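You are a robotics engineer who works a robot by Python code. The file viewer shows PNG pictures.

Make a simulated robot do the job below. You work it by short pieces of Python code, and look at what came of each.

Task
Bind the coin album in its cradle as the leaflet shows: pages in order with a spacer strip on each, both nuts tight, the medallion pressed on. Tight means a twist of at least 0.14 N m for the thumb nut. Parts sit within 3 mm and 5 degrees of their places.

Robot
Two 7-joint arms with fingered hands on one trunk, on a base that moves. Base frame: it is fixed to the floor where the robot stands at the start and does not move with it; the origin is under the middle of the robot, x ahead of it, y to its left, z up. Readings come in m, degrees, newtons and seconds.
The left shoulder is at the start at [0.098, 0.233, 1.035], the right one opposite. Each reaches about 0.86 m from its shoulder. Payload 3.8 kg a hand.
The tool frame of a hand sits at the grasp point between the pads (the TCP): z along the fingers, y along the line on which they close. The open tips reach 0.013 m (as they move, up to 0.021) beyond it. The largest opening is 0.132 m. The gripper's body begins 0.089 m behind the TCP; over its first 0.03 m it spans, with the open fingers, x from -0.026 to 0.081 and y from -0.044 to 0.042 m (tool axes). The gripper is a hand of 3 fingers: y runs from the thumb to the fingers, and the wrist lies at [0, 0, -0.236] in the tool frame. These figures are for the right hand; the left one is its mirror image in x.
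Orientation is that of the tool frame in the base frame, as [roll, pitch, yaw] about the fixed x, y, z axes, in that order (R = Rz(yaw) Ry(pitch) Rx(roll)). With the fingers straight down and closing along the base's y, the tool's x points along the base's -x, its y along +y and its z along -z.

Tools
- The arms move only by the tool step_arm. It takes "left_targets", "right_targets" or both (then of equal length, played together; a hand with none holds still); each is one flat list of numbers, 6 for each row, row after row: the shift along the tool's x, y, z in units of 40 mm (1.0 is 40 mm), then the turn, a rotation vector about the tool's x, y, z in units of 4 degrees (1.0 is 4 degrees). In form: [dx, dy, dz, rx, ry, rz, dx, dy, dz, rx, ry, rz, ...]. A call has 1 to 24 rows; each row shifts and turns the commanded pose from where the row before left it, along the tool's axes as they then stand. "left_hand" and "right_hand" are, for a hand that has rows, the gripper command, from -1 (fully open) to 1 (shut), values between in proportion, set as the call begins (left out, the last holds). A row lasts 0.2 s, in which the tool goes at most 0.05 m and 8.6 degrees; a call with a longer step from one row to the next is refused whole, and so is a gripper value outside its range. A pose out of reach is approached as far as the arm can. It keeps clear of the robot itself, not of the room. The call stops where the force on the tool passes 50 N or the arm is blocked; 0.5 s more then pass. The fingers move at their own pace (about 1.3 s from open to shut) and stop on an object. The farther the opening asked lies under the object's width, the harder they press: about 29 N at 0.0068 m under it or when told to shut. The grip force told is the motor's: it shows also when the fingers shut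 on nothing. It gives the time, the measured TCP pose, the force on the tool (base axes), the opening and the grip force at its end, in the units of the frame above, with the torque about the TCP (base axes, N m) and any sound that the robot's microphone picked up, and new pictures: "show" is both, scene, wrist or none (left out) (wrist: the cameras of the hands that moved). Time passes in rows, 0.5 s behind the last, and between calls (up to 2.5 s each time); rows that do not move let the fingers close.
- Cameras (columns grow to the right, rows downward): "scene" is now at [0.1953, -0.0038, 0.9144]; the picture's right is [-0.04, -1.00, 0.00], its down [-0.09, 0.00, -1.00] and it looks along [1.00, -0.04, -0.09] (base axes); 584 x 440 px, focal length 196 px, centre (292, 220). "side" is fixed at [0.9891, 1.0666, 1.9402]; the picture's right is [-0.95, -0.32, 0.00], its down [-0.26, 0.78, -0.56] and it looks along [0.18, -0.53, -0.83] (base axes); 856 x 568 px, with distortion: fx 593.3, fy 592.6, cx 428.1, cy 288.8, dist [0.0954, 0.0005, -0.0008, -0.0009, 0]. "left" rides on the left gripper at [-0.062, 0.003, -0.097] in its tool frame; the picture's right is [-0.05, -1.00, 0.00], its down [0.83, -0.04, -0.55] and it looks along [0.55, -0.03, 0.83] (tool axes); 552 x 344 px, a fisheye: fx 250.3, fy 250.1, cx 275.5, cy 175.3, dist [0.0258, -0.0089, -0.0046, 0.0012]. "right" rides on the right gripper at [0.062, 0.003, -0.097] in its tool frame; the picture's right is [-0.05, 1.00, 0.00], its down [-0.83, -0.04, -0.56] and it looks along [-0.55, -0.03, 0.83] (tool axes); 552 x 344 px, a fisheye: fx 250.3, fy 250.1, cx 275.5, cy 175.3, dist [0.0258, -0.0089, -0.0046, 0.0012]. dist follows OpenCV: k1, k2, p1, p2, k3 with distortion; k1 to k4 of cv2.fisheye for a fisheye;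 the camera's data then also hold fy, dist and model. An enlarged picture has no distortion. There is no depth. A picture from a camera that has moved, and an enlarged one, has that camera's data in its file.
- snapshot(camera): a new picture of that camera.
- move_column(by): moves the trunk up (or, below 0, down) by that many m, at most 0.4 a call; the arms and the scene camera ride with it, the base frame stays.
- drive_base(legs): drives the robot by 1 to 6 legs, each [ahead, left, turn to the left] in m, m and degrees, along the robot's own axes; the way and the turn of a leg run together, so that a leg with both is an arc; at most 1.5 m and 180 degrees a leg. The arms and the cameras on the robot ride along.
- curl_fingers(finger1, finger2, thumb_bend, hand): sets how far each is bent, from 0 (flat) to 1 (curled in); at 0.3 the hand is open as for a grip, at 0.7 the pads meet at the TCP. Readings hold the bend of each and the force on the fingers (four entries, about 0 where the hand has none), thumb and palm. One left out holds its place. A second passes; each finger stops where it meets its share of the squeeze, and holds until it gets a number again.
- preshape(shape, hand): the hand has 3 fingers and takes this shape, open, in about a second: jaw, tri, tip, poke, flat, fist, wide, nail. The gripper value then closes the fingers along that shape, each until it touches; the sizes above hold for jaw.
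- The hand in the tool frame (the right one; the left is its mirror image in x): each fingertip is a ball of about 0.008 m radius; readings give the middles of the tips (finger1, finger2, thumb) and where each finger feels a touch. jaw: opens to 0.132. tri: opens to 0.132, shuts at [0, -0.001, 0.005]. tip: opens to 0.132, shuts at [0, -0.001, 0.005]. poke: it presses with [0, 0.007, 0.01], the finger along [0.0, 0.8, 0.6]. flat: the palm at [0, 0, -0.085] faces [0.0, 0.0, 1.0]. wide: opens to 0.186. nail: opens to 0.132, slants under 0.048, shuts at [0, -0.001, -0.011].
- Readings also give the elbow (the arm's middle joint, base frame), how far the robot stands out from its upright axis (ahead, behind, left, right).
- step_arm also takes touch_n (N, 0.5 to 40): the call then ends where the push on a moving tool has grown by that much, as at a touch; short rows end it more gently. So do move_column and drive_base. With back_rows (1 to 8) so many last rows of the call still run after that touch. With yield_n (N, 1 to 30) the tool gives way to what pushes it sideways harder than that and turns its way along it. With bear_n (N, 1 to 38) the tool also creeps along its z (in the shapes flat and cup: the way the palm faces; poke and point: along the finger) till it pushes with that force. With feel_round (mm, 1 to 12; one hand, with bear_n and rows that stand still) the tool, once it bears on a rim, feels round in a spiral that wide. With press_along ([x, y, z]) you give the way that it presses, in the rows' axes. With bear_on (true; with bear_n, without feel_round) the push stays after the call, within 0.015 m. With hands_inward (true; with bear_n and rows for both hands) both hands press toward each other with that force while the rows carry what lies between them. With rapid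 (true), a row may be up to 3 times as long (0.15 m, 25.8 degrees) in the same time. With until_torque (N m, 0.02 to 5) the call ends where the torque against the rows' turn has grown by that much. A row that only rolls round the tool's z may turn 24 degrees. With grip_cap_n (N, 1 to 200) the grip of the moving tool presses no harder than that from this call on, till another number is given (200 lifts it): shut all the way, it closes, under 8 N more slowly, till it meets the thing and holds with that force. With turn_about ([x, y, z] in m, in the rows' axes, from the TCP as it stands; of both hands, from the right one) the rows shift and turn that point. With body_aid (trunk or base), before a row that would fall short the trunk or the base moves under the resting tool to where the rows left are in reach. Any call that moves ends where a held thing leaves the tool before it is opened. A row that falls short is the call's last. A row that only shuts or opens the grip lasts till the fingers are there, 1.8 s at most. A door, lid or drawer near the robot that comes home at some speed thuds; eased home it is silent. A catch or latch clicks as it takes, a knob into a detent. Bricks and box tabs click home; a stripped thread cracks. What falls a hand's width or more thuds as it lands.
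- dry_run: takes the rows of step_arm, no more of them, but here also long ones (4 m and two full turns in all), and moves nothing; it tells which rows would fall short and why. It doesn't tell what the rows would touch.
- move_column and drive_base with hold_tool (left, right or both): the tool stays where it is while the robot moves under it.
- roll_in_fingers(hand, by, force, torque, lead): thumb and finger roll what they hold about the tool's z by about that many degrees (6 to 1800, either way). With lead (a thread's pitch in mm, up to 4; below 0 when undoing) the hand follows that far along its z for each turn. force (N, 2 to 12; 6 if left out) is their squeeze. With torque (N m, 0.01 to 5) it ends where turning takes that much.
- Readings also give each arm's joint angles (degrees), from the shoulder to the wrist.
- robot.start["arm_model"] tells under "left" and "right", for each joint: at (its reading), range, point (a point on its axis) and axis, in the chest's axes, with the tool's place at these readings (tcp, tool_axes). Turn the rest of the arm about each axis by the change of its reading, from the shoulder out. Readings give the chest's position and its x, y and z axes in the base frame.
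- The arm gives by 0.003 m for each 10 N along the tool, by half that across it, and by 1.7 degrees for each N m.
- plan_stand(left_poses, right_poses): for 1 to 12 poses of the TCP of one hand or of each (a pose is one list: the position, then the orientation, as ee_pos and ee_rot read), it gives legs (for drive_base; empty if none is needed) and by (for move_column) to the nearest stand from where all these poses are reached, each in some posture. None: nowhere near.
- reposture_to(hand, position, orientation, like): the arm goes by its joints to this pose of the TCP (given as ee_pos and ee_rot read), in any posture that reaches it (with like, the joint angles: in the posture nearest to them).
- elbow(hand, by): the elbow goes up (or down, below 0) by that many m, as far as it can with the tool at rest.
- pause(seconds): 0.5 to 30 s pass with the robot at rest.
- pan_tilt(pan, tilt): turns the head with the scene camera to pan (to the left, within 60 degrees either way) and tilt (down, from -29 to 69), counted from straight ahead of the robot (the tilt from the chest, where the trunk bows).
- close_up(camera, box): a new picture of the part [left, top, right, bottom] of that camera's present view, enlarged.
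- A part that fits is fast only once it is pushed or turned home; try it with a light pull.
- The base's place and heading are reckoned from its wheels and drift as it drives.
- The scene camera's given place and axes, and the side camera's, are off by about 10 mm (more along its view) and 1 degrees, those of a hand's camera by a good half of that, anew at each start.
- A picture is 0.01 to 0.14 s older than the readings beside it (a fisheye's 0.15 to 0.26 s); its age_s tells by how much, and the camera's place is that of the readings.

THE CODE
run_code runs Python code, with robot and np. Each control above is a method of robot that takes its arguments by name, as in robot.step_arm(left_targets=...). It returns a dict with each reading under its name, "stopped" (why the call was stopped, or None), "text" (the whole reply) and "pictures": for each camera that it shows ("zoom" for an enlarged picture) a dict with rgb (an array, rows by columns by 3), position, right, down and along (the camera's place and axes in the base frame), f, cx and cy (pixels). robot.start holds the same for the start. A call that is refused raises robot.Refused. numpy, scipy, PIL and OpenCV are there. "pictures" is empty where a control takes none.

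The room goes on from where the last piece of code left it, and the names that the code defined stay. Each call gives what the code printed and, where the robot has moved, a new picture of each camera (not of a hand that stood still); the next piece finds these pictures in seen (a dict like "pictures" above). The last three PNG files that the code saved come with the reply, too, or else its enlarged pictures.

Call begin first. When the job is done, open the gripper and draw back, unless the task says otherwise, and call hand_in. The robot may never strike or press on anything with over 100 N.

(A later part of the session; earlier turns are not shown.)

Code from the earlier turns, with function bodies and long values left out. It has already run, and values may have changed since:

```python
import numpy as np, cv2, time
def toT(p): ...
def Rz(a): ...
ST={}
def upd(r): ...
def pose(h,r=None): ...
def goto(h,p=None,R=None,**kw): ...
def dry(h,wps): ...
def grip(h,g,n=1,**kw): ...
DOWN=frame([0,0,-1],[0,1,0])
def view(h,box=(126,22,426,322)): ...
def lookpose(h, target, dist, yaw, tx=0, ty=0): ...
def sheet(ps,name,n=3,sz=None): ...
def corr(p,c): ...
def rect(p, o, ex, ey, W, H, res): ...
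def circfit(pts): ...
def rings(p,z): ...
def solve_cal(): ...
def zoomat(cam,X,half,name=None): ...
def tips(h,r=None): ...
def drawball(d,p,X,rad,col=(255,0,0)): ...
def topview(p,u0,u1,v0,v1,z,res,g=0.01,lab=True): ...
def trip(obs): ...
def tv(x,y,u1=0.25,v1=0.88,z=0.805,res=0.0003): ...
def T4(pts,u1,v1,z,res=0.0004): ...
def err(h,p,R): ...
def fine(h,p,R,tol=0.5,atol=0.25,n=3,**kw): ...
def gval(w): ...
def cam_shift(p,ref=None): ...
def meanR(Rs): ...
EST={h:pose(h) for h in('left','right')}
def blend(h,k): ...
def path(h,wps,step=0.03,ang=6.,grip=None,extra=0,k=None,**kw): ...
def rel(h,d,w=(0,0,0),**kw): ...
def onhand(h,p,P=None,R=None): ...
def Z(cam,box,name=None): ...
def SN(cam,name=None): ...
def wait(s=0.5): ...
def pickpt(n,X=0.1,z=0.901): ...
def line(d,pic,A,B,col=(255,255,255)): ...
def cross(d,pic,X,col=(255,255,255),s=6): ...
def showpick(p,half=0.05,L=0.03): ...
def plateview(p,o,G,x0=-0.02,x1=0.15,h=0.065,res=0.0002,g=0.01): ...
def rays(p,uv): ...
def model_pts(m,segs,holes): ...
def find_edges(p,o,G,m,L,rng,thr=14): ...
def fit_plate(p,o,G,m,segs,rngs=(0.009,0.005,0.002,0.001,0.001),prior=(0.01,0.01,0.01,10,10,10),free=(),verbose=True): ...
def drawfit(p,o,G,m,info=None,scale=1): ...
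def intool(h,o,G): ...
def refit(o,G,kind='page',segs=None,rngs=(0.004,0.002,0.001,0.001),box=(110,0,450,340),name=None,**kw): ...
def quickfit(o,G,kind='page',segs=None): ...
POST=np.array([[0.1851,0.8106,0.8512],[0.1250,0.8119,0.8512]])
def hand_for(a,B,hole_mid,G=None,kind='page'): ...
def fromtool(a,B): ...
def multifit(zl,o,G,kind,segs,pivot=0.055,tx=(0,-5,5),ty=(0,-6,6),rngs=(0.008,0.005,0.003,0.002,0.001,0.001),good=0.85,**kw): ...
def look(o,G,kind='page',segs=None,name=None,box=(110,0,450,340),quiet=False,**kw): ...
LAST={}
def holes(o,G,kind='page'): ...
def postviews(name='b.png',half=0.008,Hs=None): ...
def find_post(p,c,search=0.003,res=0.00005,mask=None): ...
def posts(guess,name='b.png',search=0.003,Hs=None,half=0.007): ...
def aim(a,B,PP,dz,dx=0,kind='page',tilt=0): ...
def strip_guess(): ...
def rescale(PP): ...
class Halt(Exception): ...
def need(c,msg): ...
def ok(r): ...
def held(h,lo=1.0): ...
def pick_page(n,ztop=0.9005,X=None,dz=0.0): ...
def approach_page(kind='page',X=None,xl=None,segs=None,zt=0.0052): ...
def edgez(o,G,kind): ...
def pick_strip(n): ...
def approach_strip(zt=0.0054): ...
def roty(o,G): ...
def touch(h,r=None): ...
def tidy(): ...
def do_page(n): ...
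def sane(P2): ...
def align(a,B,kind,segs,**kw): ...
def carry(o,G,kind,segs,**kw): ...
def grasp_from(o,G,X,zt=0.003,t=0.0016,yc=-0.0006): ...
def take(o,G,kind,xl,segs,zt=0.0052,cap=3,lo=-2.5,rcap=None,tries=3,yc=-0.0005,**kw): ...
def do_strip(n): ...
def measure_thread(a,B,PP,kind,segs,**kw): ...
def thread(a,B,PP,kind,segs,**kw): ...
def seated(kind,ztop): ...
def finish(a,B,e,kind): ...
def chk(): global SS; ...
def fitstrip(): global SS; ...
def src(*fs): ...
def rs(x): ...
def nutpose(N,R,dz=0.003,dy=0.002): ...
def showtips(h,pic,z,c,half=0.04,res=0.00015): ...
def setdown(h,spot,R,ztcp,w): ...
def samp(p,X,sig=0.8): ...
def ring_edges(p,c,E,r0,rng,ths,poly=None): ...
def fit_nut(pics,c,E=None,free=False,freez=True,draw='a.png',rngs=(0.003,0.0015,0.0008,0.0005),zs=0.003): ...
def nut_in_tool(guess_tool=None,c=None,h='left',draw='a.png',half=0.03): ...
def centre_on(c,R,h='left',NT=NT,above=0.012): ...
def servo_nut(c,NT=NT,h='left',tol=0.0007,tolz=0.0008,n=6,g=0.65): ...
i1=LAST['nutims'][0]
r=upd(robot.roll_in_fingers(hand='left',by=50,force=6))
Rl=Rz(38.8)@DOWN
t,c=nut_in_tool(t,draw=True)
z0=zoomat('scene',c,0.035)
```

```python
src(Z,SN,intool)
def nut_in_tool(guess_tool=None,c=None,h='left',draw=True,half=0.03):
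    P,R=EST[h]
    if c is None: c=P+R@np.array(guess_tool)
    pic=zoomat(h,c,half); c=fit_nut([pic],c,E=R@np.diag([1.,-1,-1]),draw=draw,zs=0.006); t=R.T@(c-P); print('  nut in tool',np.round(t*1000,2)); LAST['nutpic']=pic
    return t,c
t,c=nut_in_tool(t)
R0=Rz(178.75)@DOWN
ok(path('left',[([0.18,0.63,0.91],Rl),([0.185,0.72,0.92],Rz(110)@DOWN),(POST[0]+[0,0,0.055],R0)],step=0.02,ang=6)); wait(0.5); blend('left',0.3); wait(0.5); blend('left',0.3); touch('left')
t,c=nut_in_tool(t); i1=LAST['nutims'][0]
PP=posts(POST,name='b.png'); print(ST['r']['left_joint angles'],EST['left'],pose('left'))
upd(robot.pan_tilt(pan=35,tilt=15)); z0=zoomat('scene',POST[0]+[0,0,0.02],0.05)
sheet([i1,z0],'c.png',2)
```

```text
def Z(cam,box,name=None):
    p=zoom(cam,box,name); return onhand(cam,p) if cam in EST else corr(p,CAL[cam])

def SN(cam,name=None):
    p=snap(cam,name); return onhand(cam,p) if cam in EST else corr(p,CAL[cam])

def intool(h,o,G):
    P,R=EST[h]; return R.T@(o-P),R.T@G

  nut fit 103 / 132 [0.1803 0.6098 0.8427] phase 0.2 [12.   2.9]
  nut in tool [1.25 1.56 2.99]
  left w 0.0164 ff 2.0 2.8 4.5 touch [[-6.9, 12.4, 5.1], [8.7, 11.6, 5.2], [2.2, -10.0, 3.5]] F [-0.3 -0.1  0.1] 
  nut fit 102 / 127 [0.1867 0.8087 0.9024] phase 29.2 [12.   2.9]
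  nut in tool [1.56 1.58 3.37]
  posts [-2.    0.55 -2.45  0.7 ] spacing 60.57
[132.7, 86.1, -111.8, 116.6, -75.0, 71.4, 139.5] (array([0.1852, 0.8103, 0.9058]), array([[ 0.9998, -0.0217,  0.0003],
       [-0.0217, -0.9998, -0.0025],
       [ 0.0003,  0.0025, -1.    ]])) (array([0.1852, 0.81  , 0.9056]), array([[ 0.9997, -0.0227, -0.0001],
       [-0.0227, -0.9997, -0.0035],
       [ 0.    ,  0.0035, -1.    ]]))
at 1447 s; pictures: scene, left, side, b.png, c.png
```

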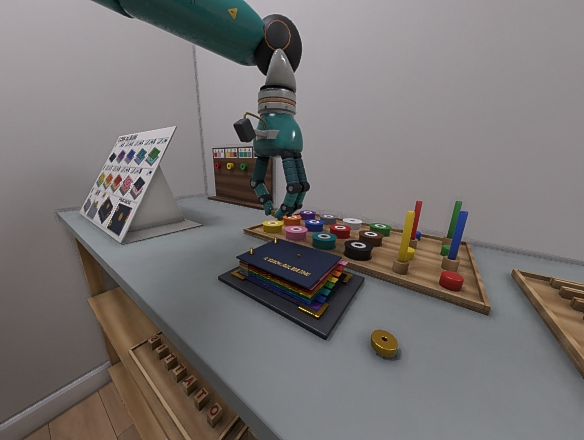

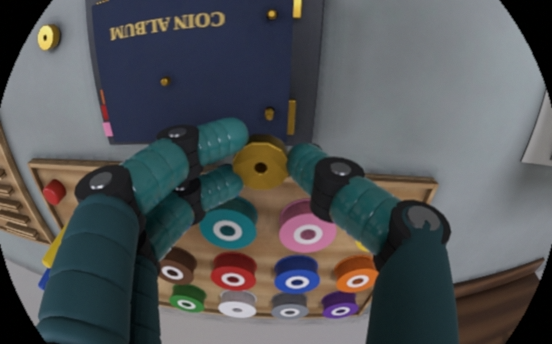

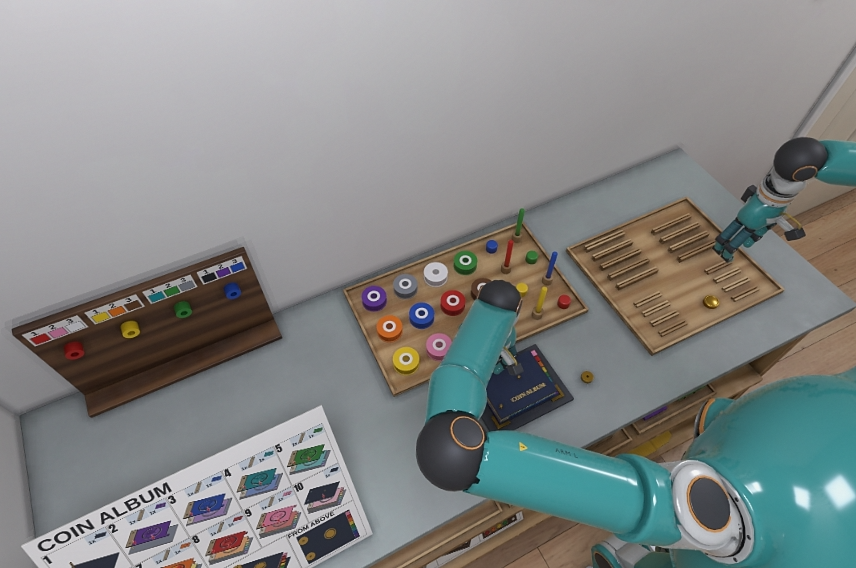

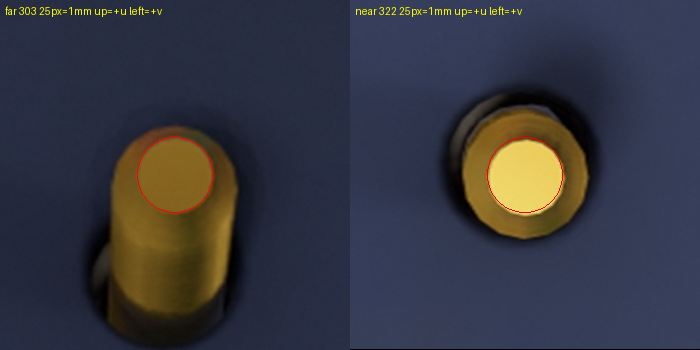

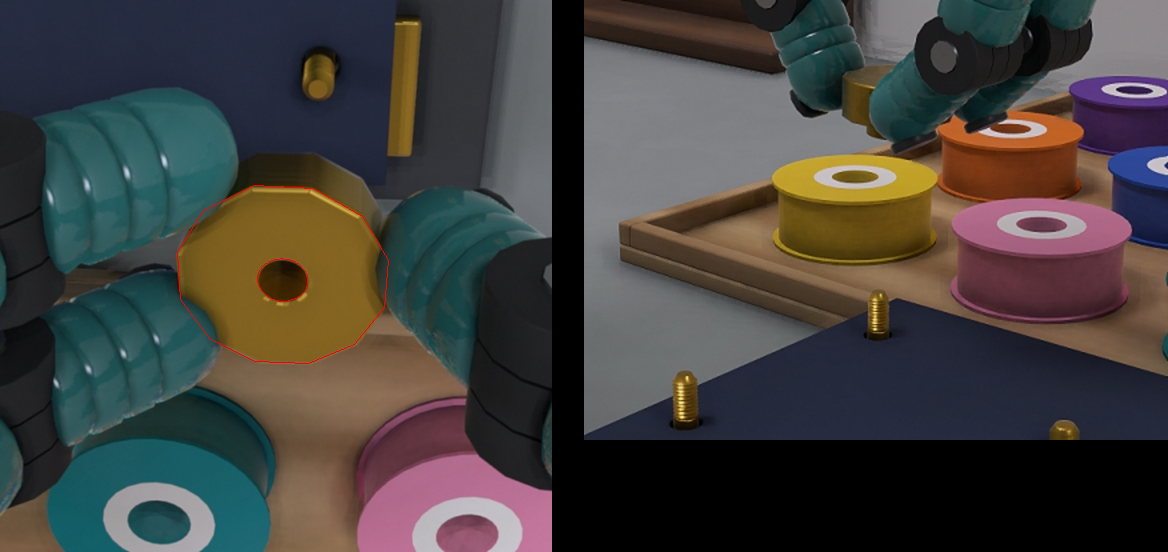

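```python
PP=rescale(PP); DP=PP[0]-PP[1]; print(PP,DP)
NTH=np.array([0.0014,0.0016,0.0032])
def other_post(guess):
    p=zoomat('left',guess,0.012); c,s=find_post(p,guess,0.0025); return c,s
def hover(ref,d,gap,t,n=3,tol=0.0004):
    for i in range(n+1):
        P,R=EST['left']; e=ref+d+[0,0,0.014+gap]-(P+R@t)
        if i>0 and (np.linalg.norm(e[:2])<tol or i==n): break
        if i>0: e=e*0.7
        ok(goto('left',P+e,None,step=0.008,k=0)); wait(0.5)
        ref,s=other_post(ref); t2,c=nut_in_tool(t); t=0.5*t+0.5*t2
        print('  ref',np.round(ref,4),round(s),'nut - post',np.round((EST['left'][0]+EST['left'][1]@t-ref-d)*1000,2))
    return ref,t
ref,t=hover(PP[1],DP,0.003,NTH)
z0=zoomat('scene',POST[0]+[0,0,0.005],0.025); sheet([LAST['nutims'][0],z0],'c.png',2)
```

```text
[[0.1826 0.8112 0.8525]
 [0.1226 0.8126 0.8525]] [ 0.06   -0.0014  0.    ]
  nut fit 117 / 125 [0.1823 0.8118 0.8702] phase 1.0 [12.   2.9]
  nut in tool [1.06 1.04 2.55]
  ref [0.1222 0.8128 0.8525] 322 nut - post [ 0.29  0.09 17.33]
at 1449 s; pictures: scene, left, side, c.png
```

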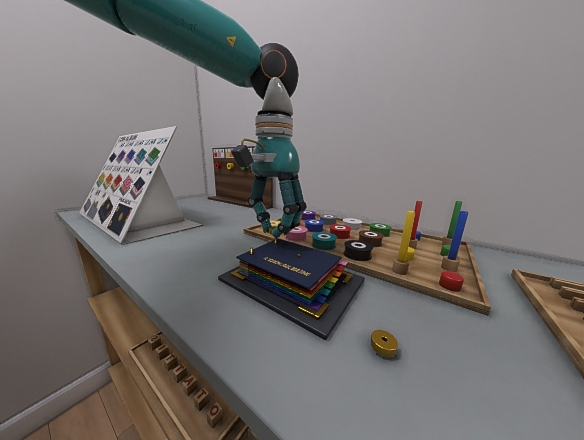

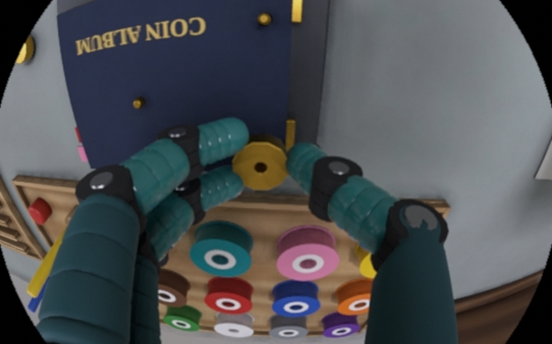

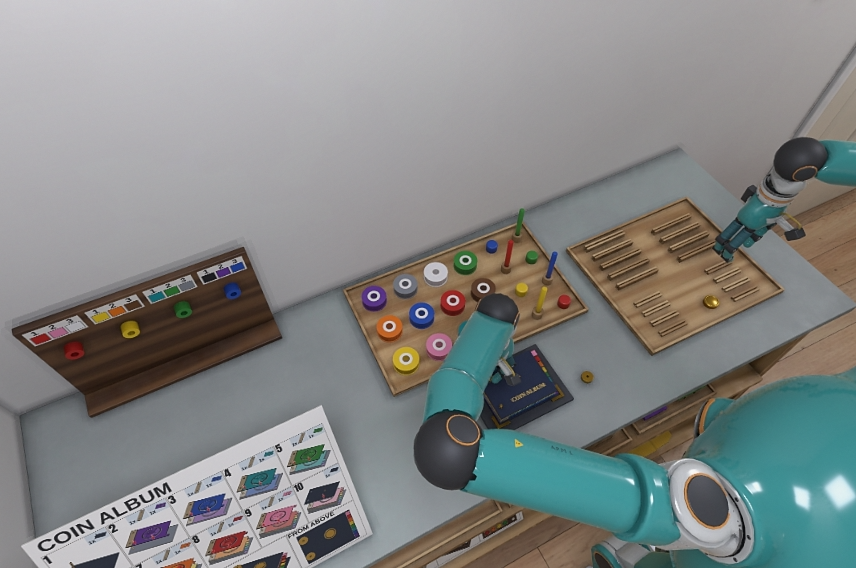

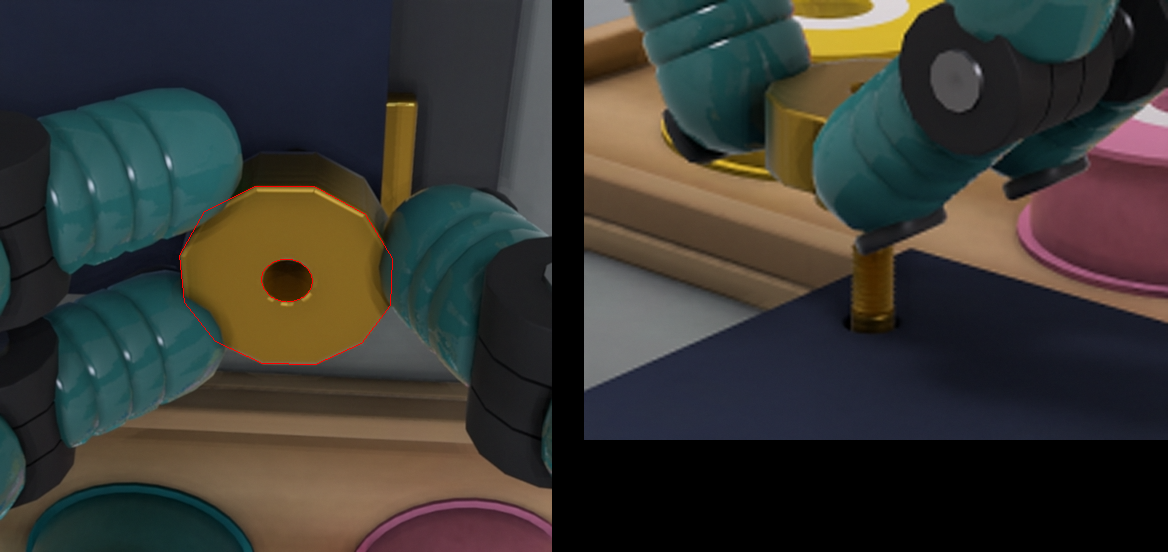

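```python
P0=EST['left'][0].copy()
r=rel('left',[-0.0002,0,-0.010],step=0.001,touch_n=2,k=0); print(r['stopped']); E1=EST['left']; touch('left'); r=wait(1); print(r['left_mean force'], 'moved',np.round((pose('left')[0]-P0)*1000,1))
ref2,s=other_post(ref); t2,c=nut_in_tool(t); print('nut - post',np.round((c-ref2-DP)*1000,2))
z0=zoomat('scene',POST[0]+[0,0,0.005],0.025); sheet([LAST['nutims'][0],z0],'c.png',2)
```

```text
stopped in row 9 (left hand): the force on the tool changed by as much as was asked; the commanded pose now lies on the row's line, as far along as the tool got
  left w 0.0131 ff 1.3 1.3 1.7 touch [[-6.2, 9.4, 8.1], [8.2, 12.0, 10.9], [1.3, -11.1, 7.9]] F [-0.8 -0.4  1.6] stopped in row 9 (left hand): the force on the tool changed by as much as was asked; the commanded pose now lies on the row's line, as far along as the tool got
[-1.12, 0.17, 1.46] moved [ 0.9 -0.3 -7. ]
  nut fit 67 / 117 [0.1823 0.8119 0.8599] phase 11.0 [12.   2.9]
  nut in tool [0.35 0.66 5.61]
nut - post [-1.55 -0.13  7.36]
at 1452 s; pictures: scene, left, side, c.png
```

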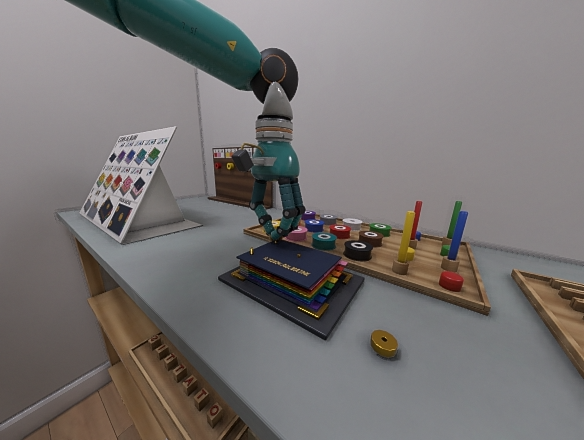

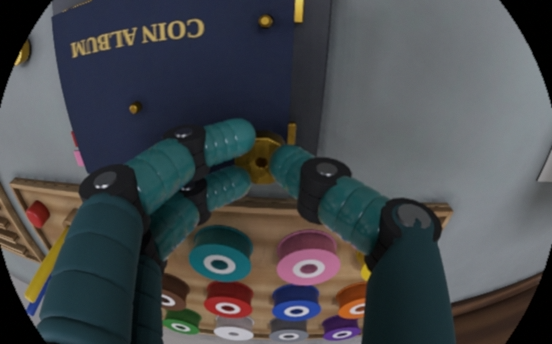

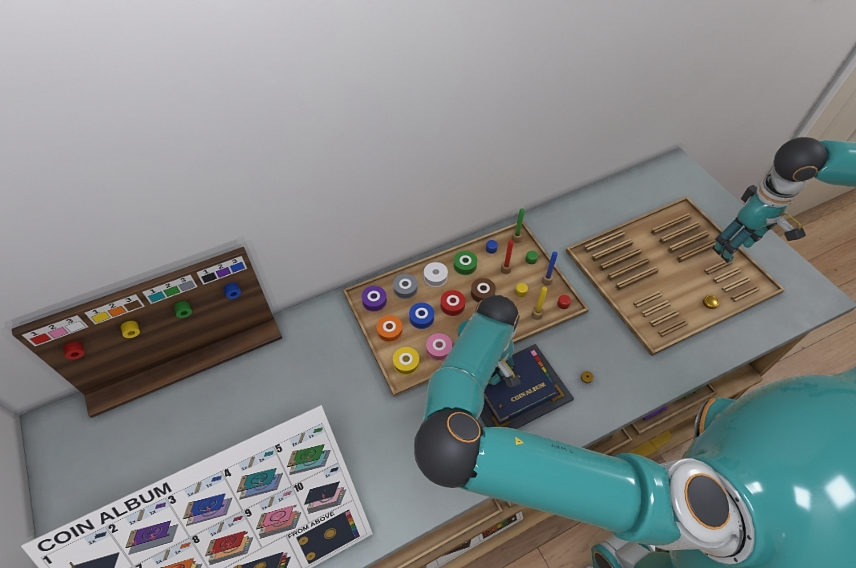

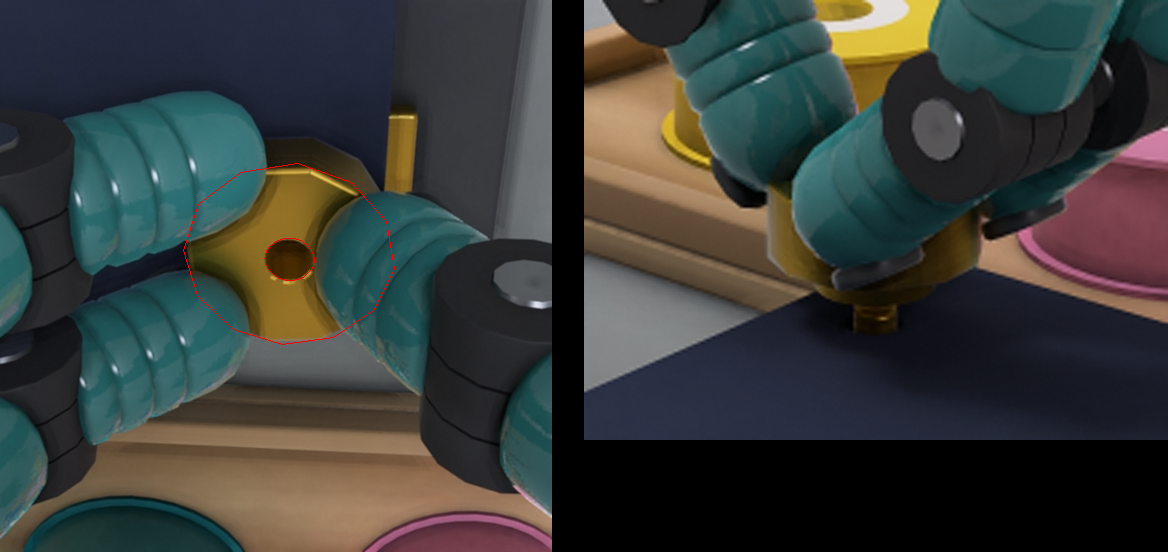

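```python
grip('left',gval(0.028),2); wait(0.5); touch('left')
t,c=nut_in_tool(c=c); i0=LAST['nutims'][0]; z0=zoomat('scene',POST[0]+[0,0,0.003],0.025)
NT=np.array([0.0,0.0,0.0010])
t,c=servo_nut(c,NT=NT,tol=0.0005,tolz=0.0005,n=4,g=0.8); touch('left')
ref2,s=other_post(ref); print('nut - post',np.round((c-ref2-DP)*1000,2))
z1=zoomat('scene',POST[0]+[0,0,0.003],0.025); sheet([i0,z0,LAST['nutims'][0],z1],'c.png',2)
```

```text
left w 0.0274 ff 0.0 0.0 0.0 touch None F [0.2 0.9 0.5] 
  nut fit 138 / 144 [0.1832 0.8114 0.8586] phase 3.1 [12.   2.9]
  nut in tool [1.25 1.17 6.85]
  nut fit 138 / 144 [0.1832 0.8114 0.8587] phase 3.2 [12.   2.9]
  nut in tool [1.25 1.17 6.79]
   est-pose [-0.3  0.2 -0.8]
  nut fit 141 / 144 [0.1826 0.8112 0.859 ] phase 3.3 [12.   2.9]
  nut in tool [-0.37  0.46  1.88]
   est-pose [-1.4  0.5 -1.1]
  nut fit 141 / 144 [0.1831 0.8114 0.8593] phase 3.3 [12.   2.9]
  nut in tool [ 0.45 -0.1   0.87]
  left w 0.0274 ff 0.0 0.0 0.0 touch None F [-0.4 -0.2  0.3] 
nut - post [-0.55 -0.39  6.77]
at 1456 s; pictures: scene, left, side, c.png
```

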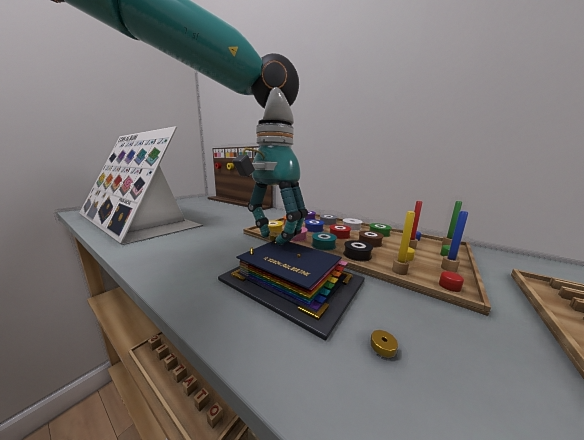

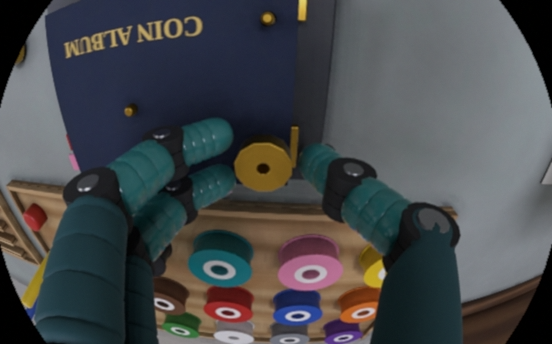

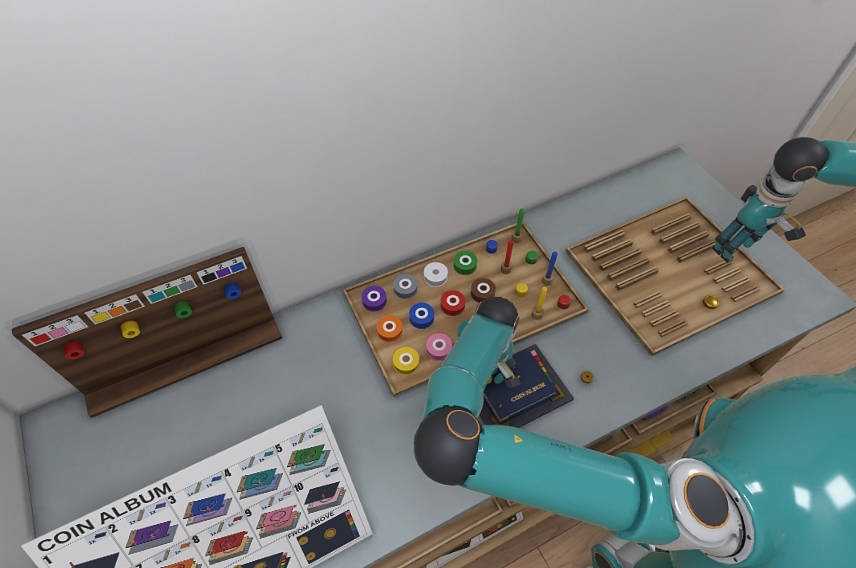

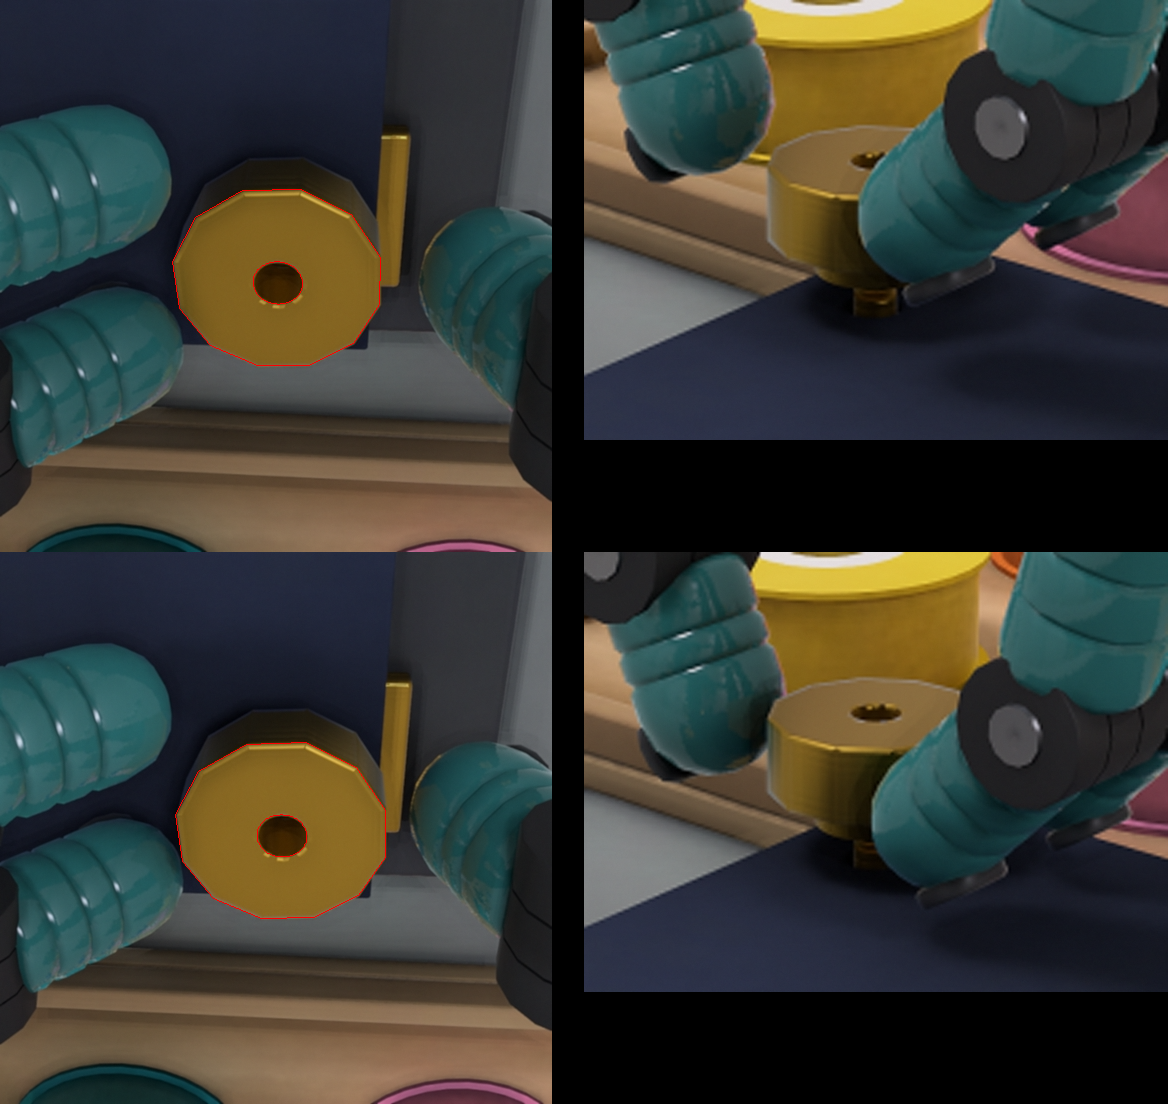

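```python
def tail(r,keys=('left_ee','left_mean','left_wrist','left_width','left_joint','left_touch','left_finger f')):
    L=r['text'].split('\n'); k=[i for i,l in enumerate(L) if l.startswith('head pan')][0]
    print('\n'.join([l for l in L[:k] if l.startswith(keys) or not (l.startswith(('left_','right_','clock','trunk','robot x','stands','chest')))]+L[k+1:])); print('stopped:',r['stopped'])
def resync(h='left',n=3):
    ps=[];Rs=[]
    for i in range(n):
        wait(0.5); p,R=pose(h); ps.append(p); Rs.append(R)
    U,_,Vt=np.linalg.svd(np.mean(Rs,0)); EST[h]=(np.mean(ps,0),U@Vt); print('  pose',np.round(EST[h][0],4),'spread',np.round(np.ptp(ps,axis=0)*1000,1),'yaw %.1f'%np.degrees(np.arctan2(*(EST[h][1]@DOWN.T)[[1,0],0])))
def sideview(j,half=0.02):
    return zoomat('scene',POST[j]+[0,0,-0.002],half)
zA=sideview(0)
r=upd(robot.roll_in_fingers(hand='left',by=360,force=7,torque=0.17,lead=0.8)); tail(r); resync()
t,c=nut_in_tool(c=c); sheet([zA,sideview(0),LAST['nutims'][0]],'c.png',2)
```

```text
left_ee_pos: [1.0288, 0.528, 0.8592]
left_ee_rot: [-179.8, -0.1, 133.6]
left_mean force: [0.14, 0.24, 0.13]
left_wrist_torque: [0.01, -0.03, -0.02]
left_width: 0.0234
left_finger forces: [0.0, 0.1, 0.0, 0.0, 0.0, 0.1]
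left_joint angles: [96.6, 85.6, -73.4, 117.7, -85.8, 80.7, -36.5]
fingers rolled: 360.0
strokes: 3
stopped: None
  pose [0.1844 0.8109 0.8591] spread [0.1 0.1 0.1] yaw -1.4
  nut fit 51 / 104 [0.1768 0.8121 0.8474] phase 23.0 [12.   2.9]
  nut in tool [ 7.59  1.12 11.75]
at 1477 s; pictures: scene, left, side, c.png
```

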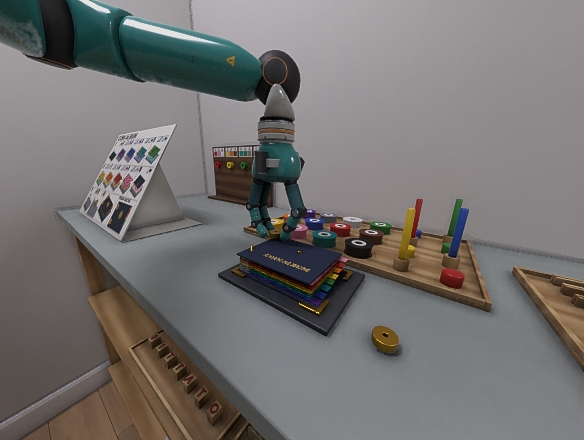

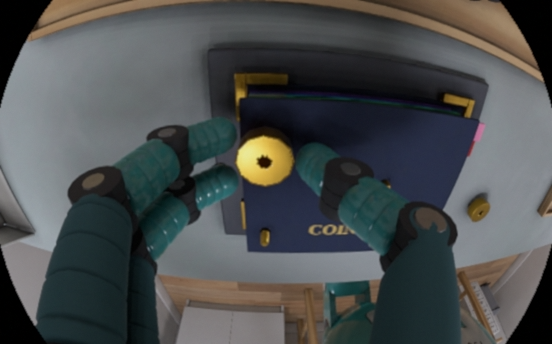

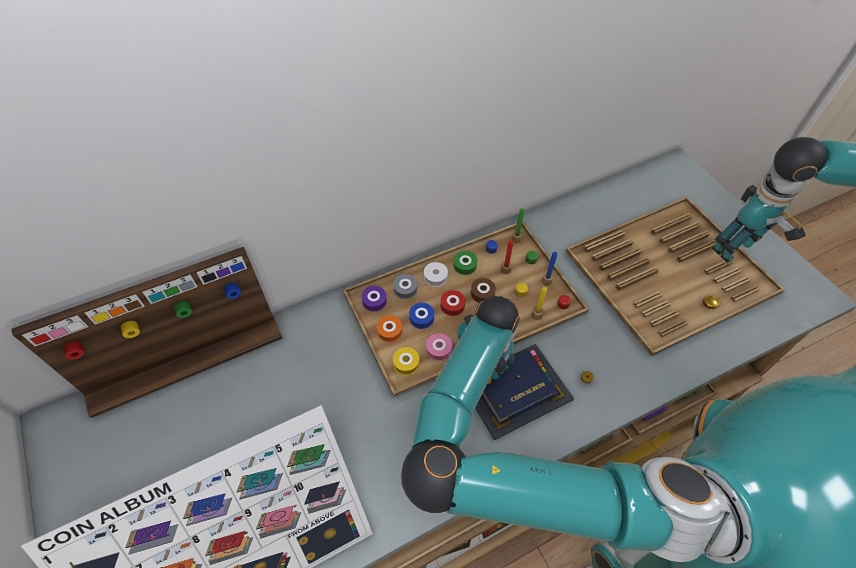

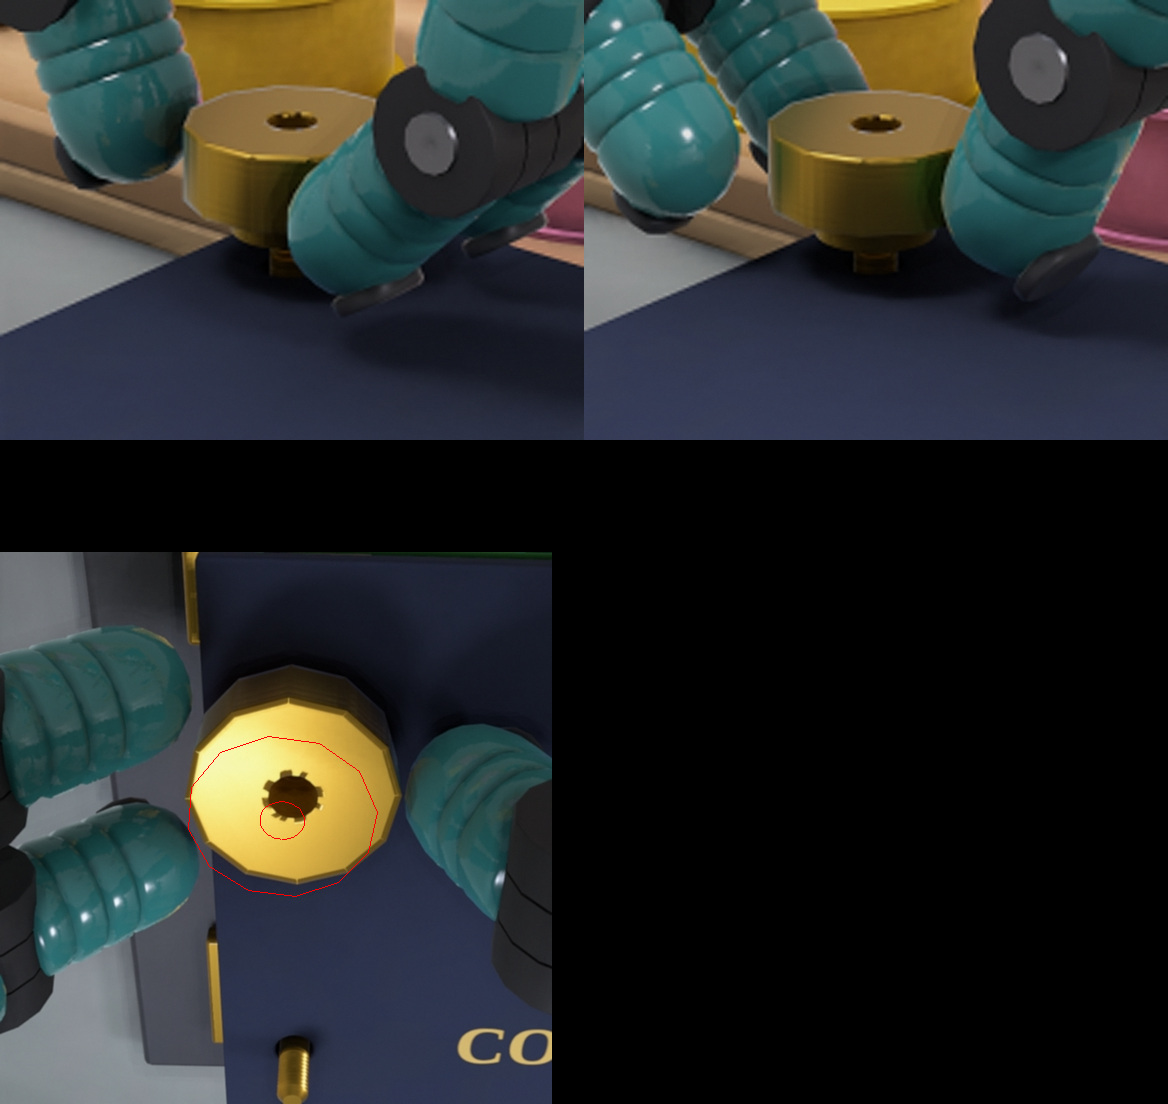

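```python
t,c=nut_in_tool([0,0,0.001]); i0=LAST['nutims'][0]; zA=sideview(0)
r=upd(robot.roll_in_fingers(hand='left',by=720,force=7,torque=0.17,lead=0.8)); tail(r); resync('left',2)
t,c=nut_in_tool([0,0,0.001]); sheet([zA,sideview(0),i0,LAST['nutims'][0]],'c.png',2)
```

```text
nut fit 130 / 138 [0.1838 0.8105 0.8528] phase 17.7 [12.   2.9]
  nut in tool [ 0.56 -0.4   6.31]
left_ee_pos: [1.0284, 0.5259, 0.8576]
left_ee_rot: [-179.9, -0.6, 133.3]
left_mean force: [-0.29, -0.16, 0.26]
left_wrist_torque: [-0.02, -0.01, 0.0]
left_width: 0.0188
left_finger forces: [0.0, 0.2, 0.0, 0.0, 1.1, 0.0]
left_touch: [-, -, [0.001, -0.0111, 0.003]]
left_joint angles: [72.1, 77.3, -41.2, 116.0, -92.6, 95.9, -37.3]
fingers rolled: 720.0
strokes: 6
stopped: None
  pose [0.1857 0.8091 0.8578] spread [0.1 0.1 0.1] yaw -1.7
  nut fit 128 / 137 [0.1836 0.8085 0.8524] phase 28.1 [12.   2.9]
  nut in tool [ 1.97 -0.64  5.36]
at 1526 s; pictures: scene, left, side, c.png
```

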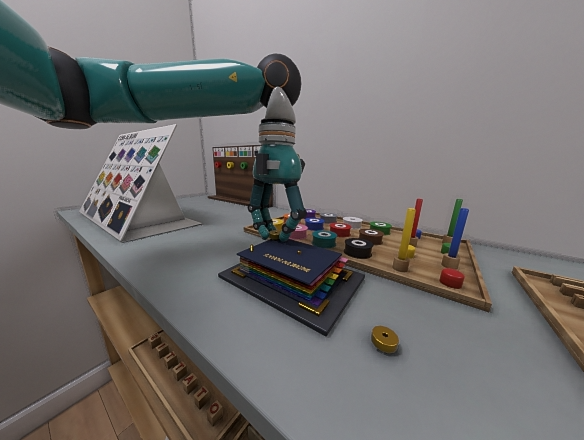

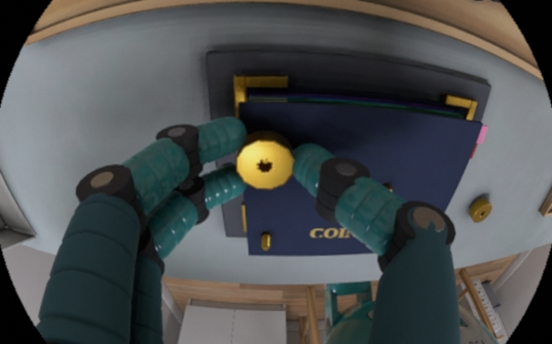

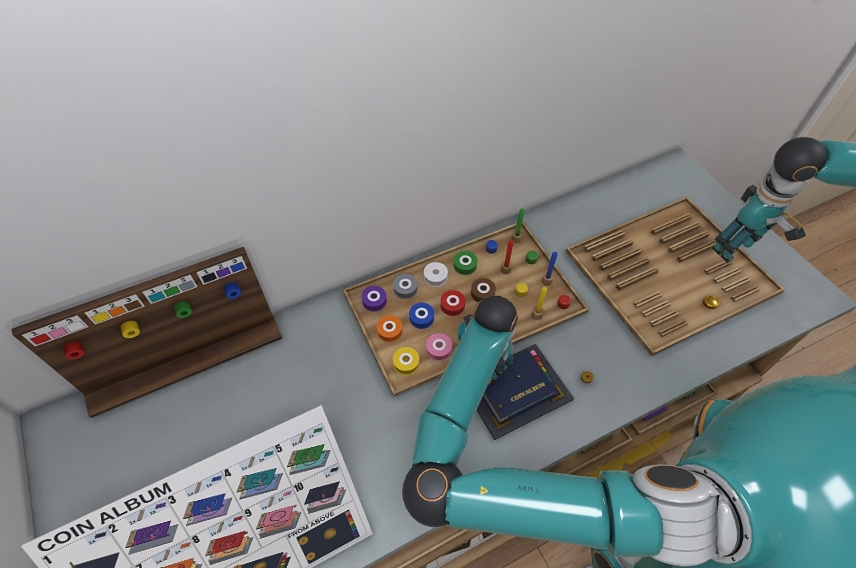

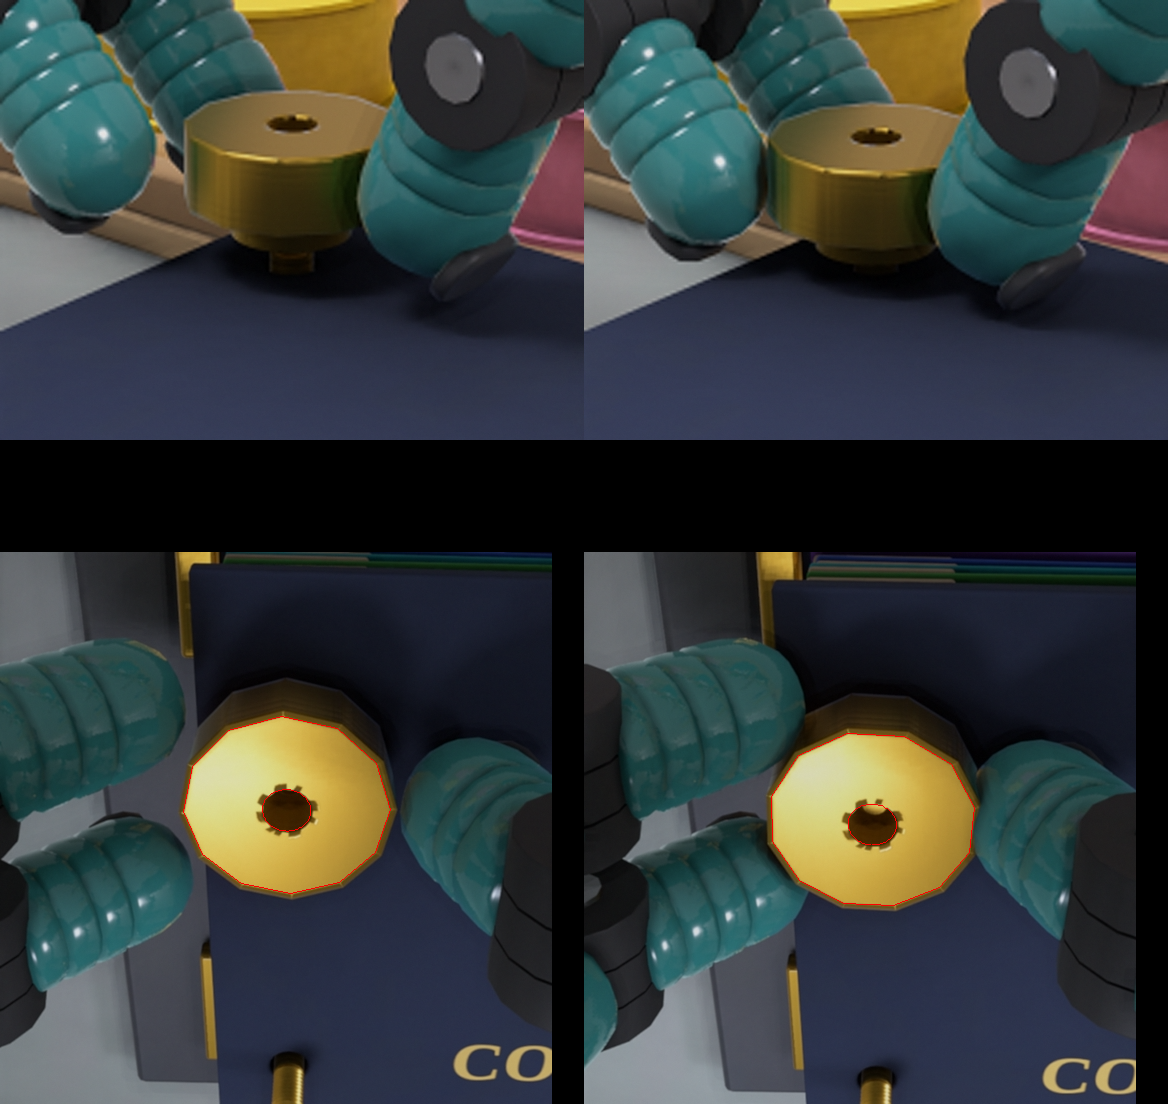

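```python
print('elbow',toT(np.array(ST['r']['left_elbow'])))
grip('left',gval(0.030),2)
r=upd(robot.elbow(hand='left',by=0.1)); tail(r); print('elbow',toT(np.array(r['left_elbow']))); resync('left',2)
ok(goto('left',EST['left'][0],Rz(90)@DOWN,ang=8,k=0)); ok(goto('left',EST['left'][0],R0,ang=8,k=0)); resync('left',2); tail(ST['r'])
t,c=nut_in_tool([0,0,0.001]); sheet([sideview(0),LAST['nutims'][0]],'c.png',2); print('elbow',toT(np.array(ST['r']['left_elbow'])))
```

```text
elbow [-0.0088  1.0336  1.0663]
left_ee_pos: [1.0283, 0.5258, 0.8577]
left_ee_rot: [-179.9, -0.6, 133.3]
left_wrist_torque: [0.01, 0.0, 0.0]
left_width: 0.0316
left_finger forces: [0.0, 0.0, 0.1, 0.0, 0.0, 0.0]
left_joint angles: [102.6, 85.2, -82.9, 116.5, -84.6, 76.9, -37.8]
stopped: None
elbow [-0.0053  1.0292  1.1575]
  pose [0.1857 0.8091 0.8581] spread [0.  0.1 0. ] yaw -1.7
  pose [0.1847 0.8108 0.8576] spread [0.  0.1 0. ] yaw 178.5
left_ee_pos: [1.0289, 0.5277, 0.8576]
left_ee_rot: [-179.8, -0.2, -46.5]
left_mean force: [0.26, -0.24, 0.23]
left_wrist_torque: [-0.01, -0.02, 0.01]
left_width: 0.0318
left_finger forces: [0.0, 0.0, 0.0, 0.0, 0.0, 0.0]
left_joint angles: [102.5, 85.0, -83.8, 117.0, -85.7, 76.1, 143.4]
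stopped: None
  nut fit 134 / 140 [0.1834 0.8128 0.8575] phase 27.7 [12.   2.9]
  nut in tool [-1.39 -1.9   0.12]
elbow [-0.0074  1.0292  1.1592]
at 1536 s; pictures: scene, left, side, c.png
```

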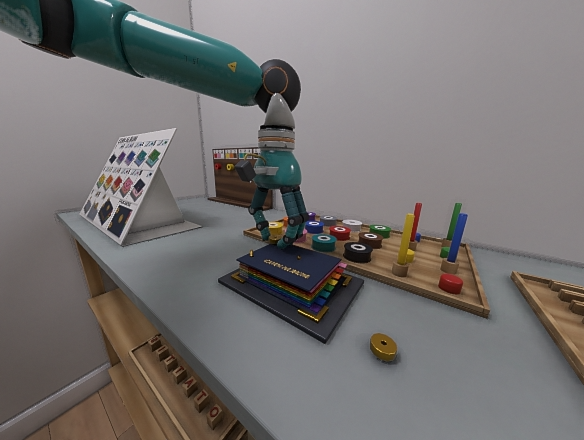

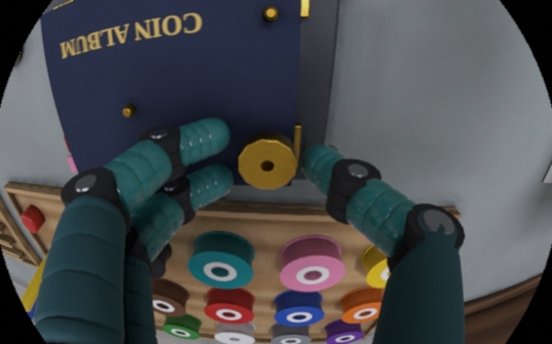

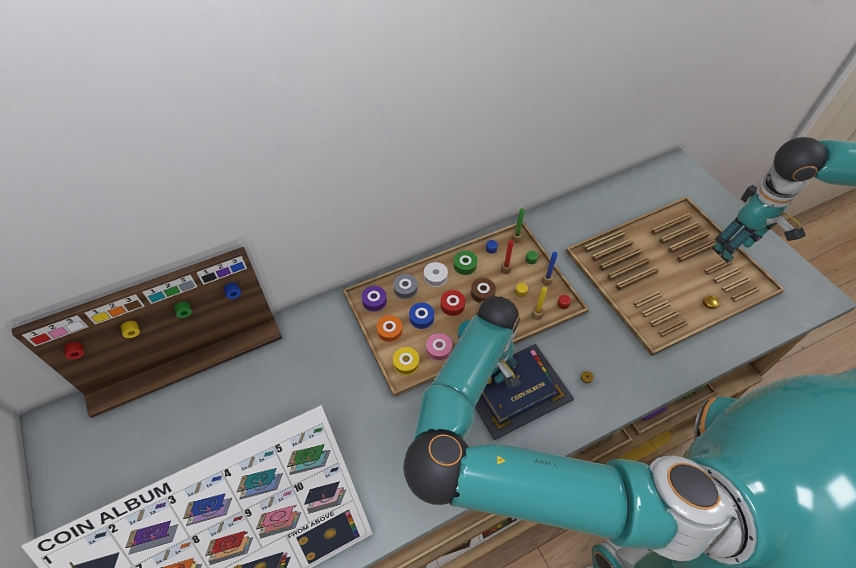

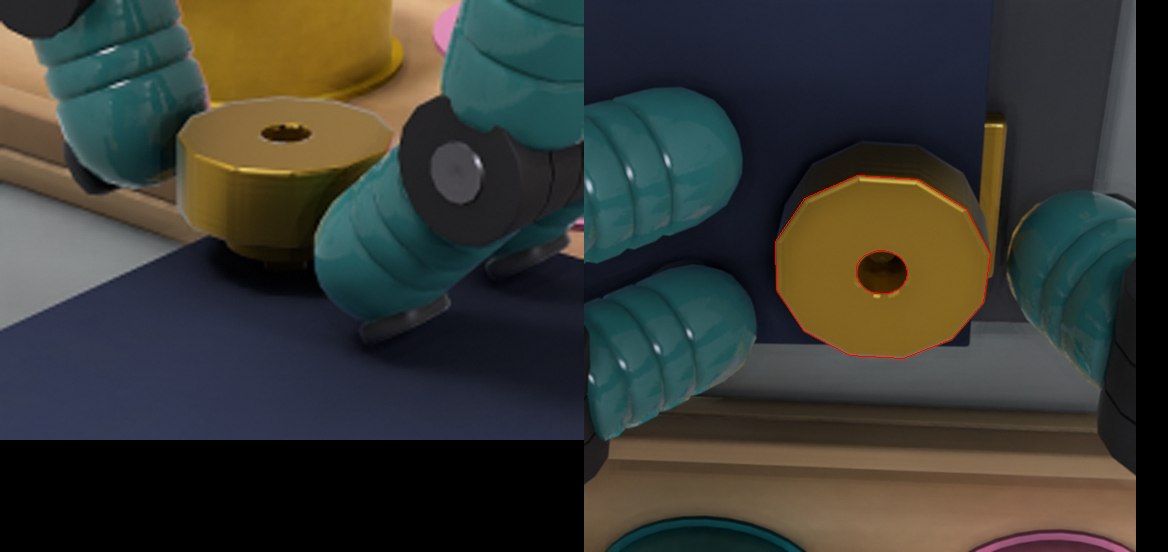

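```python
def reset_over_nut(zt=0.0012,Rr=None):
    Rr=R0 if Rr is None else Rr
    grip('left',gval(0.031),2); ez=ST['r']['left_elbow'][2]
    if ez<1.17: upd(robot.elbow(hand='left',by=float(1.22-ez)))
    resync('left',1); y=np.degrees(np.arctan2(*(EST['left'][1]@DOWN.T)[[1,0],0])); y1=np.degrees(np.arctan2(*(Rr@DOWN.T)[[1,0],0]))
    j7=ST['r']['left_joint angles'][6]
    d=(y1-y+180)%360-180
    if j7+d<-20 and j7+d+360<172: d+=360
    ok(path('left',[(EST['left'][0]+[0,0,0.001],Rz(y+d/2)@DOWN),(EST['left'][0],Rr)],ang=8,k=0)); resync('left',1)
    t,c=nut_in_tool([0,0,0.001])
    return servo_nut(c,NT=np.array([-0.0002,-0.0003,zt]),tol=0.0005,tolz=0.0004,n=4,g=0.75)
t,c=servo_nut(c,NT=np.array([-0.0002,-0.0003,0.0010]),tol=0.0005,tolz=0.0004,n=4,g=0.75)
zA=sideview(0)
r=upd(robot.roll_in_fingers(hand='left',by=720,force=7,torque=0.17,lead=0.7)); tail(r); resync('left',1); zB=sideview(0)
t,c=reset_over_nut(0.0014)
sheet([zA,zB,sideview(0),LAST['nutims'][0]],'c.png',2)
```

```text
nut fit 138 / 140 [0.1834 0.8128 0.8574] phase 27.8 [12.   2.9]
  nut in tool [-1.35 -1.88  0.17]
   est-pose [ 0.2 -0.3  0.1]
  nut fit 141 / 144 [0.1838 0.8123 0.857 ] phase 27.9 [12.   2.9]
  nut in tool [-0.08 -0.27  1.19]
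left_ee_pos: [1.0287, 0.5247, 0.8609]
left_ee_rot: [-180.0, 0.1, 174.5]
left_mean force: [-0.27, 0.03, 0.33]
left_wrist_torque: [0.0, 0.03, 0.02]
left_width: 0.0255
left_finger forces: [0.0, 0.0, 0.0, 0.0, 0.1, 0.0]
left_joint angles: [74.0, 78.0, -45.7, 116.0, -92.9, 93.2, 4.4]
fingers rolled: 499.0
strokes: 9
stopped: the twist at the wrist rose to the torque asked for
stopped: the twist at the wrist rose to the torque asked for
  pose [0.1867 0.8085 0.8609] spread [0. 0. 0.] yaw 39.5
  pose [0.1869 0.8084 0.8607] spread [0. 0. 0.] yaw 39.5
  pose [0.1868 0.8085 0.861 ] spread [0. 0. 0.] yaw 178.6
  nut fit 47 / 108 [0.1792 0.8098 0.8729] phase 10.4 [12.   2.9]
  nut in tool [ -7.7   -1.14 -11.84]
  nut fit 50 / 116 [0.1722 0.8107 0.8835] phase 9.9 [12.   2.9]
  nut in tool [-14.73  -1.81 -22.43]
Traceback (most recent call last):
  File "code125", line 15, in <module>
    t,c=reset_over_nut(0.0014)
        ~~~~~~~~~~~~~~^^^^^^^^
  File "code125", line 11, in reset_over_nut
    return servo_nut(c,NT=np.array([-0.0002,-0.0003,zt]),tol=0.0005,tolz=0.0004,n=4,g=0.75)
  File "code115", line 3, in servo_nut
    t,c=nut_in_tool(c=c,h=h,draw=True); need(LAST['nutn']>60,'nut fit'); e=t-NT
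                                        ~~~~^^^^^^^^^^^^^^^^^^^^^^^^^^^
  File "code60", line 4, in need
    if not c: raise Halt(msg)
              ^^^^^^^^^^^^^^^
Halt: nut fit
at 1609 s; pictures: scene, left, side, 2344_zoom.png, 2351_zoom.png, 2353_zoom.png
```

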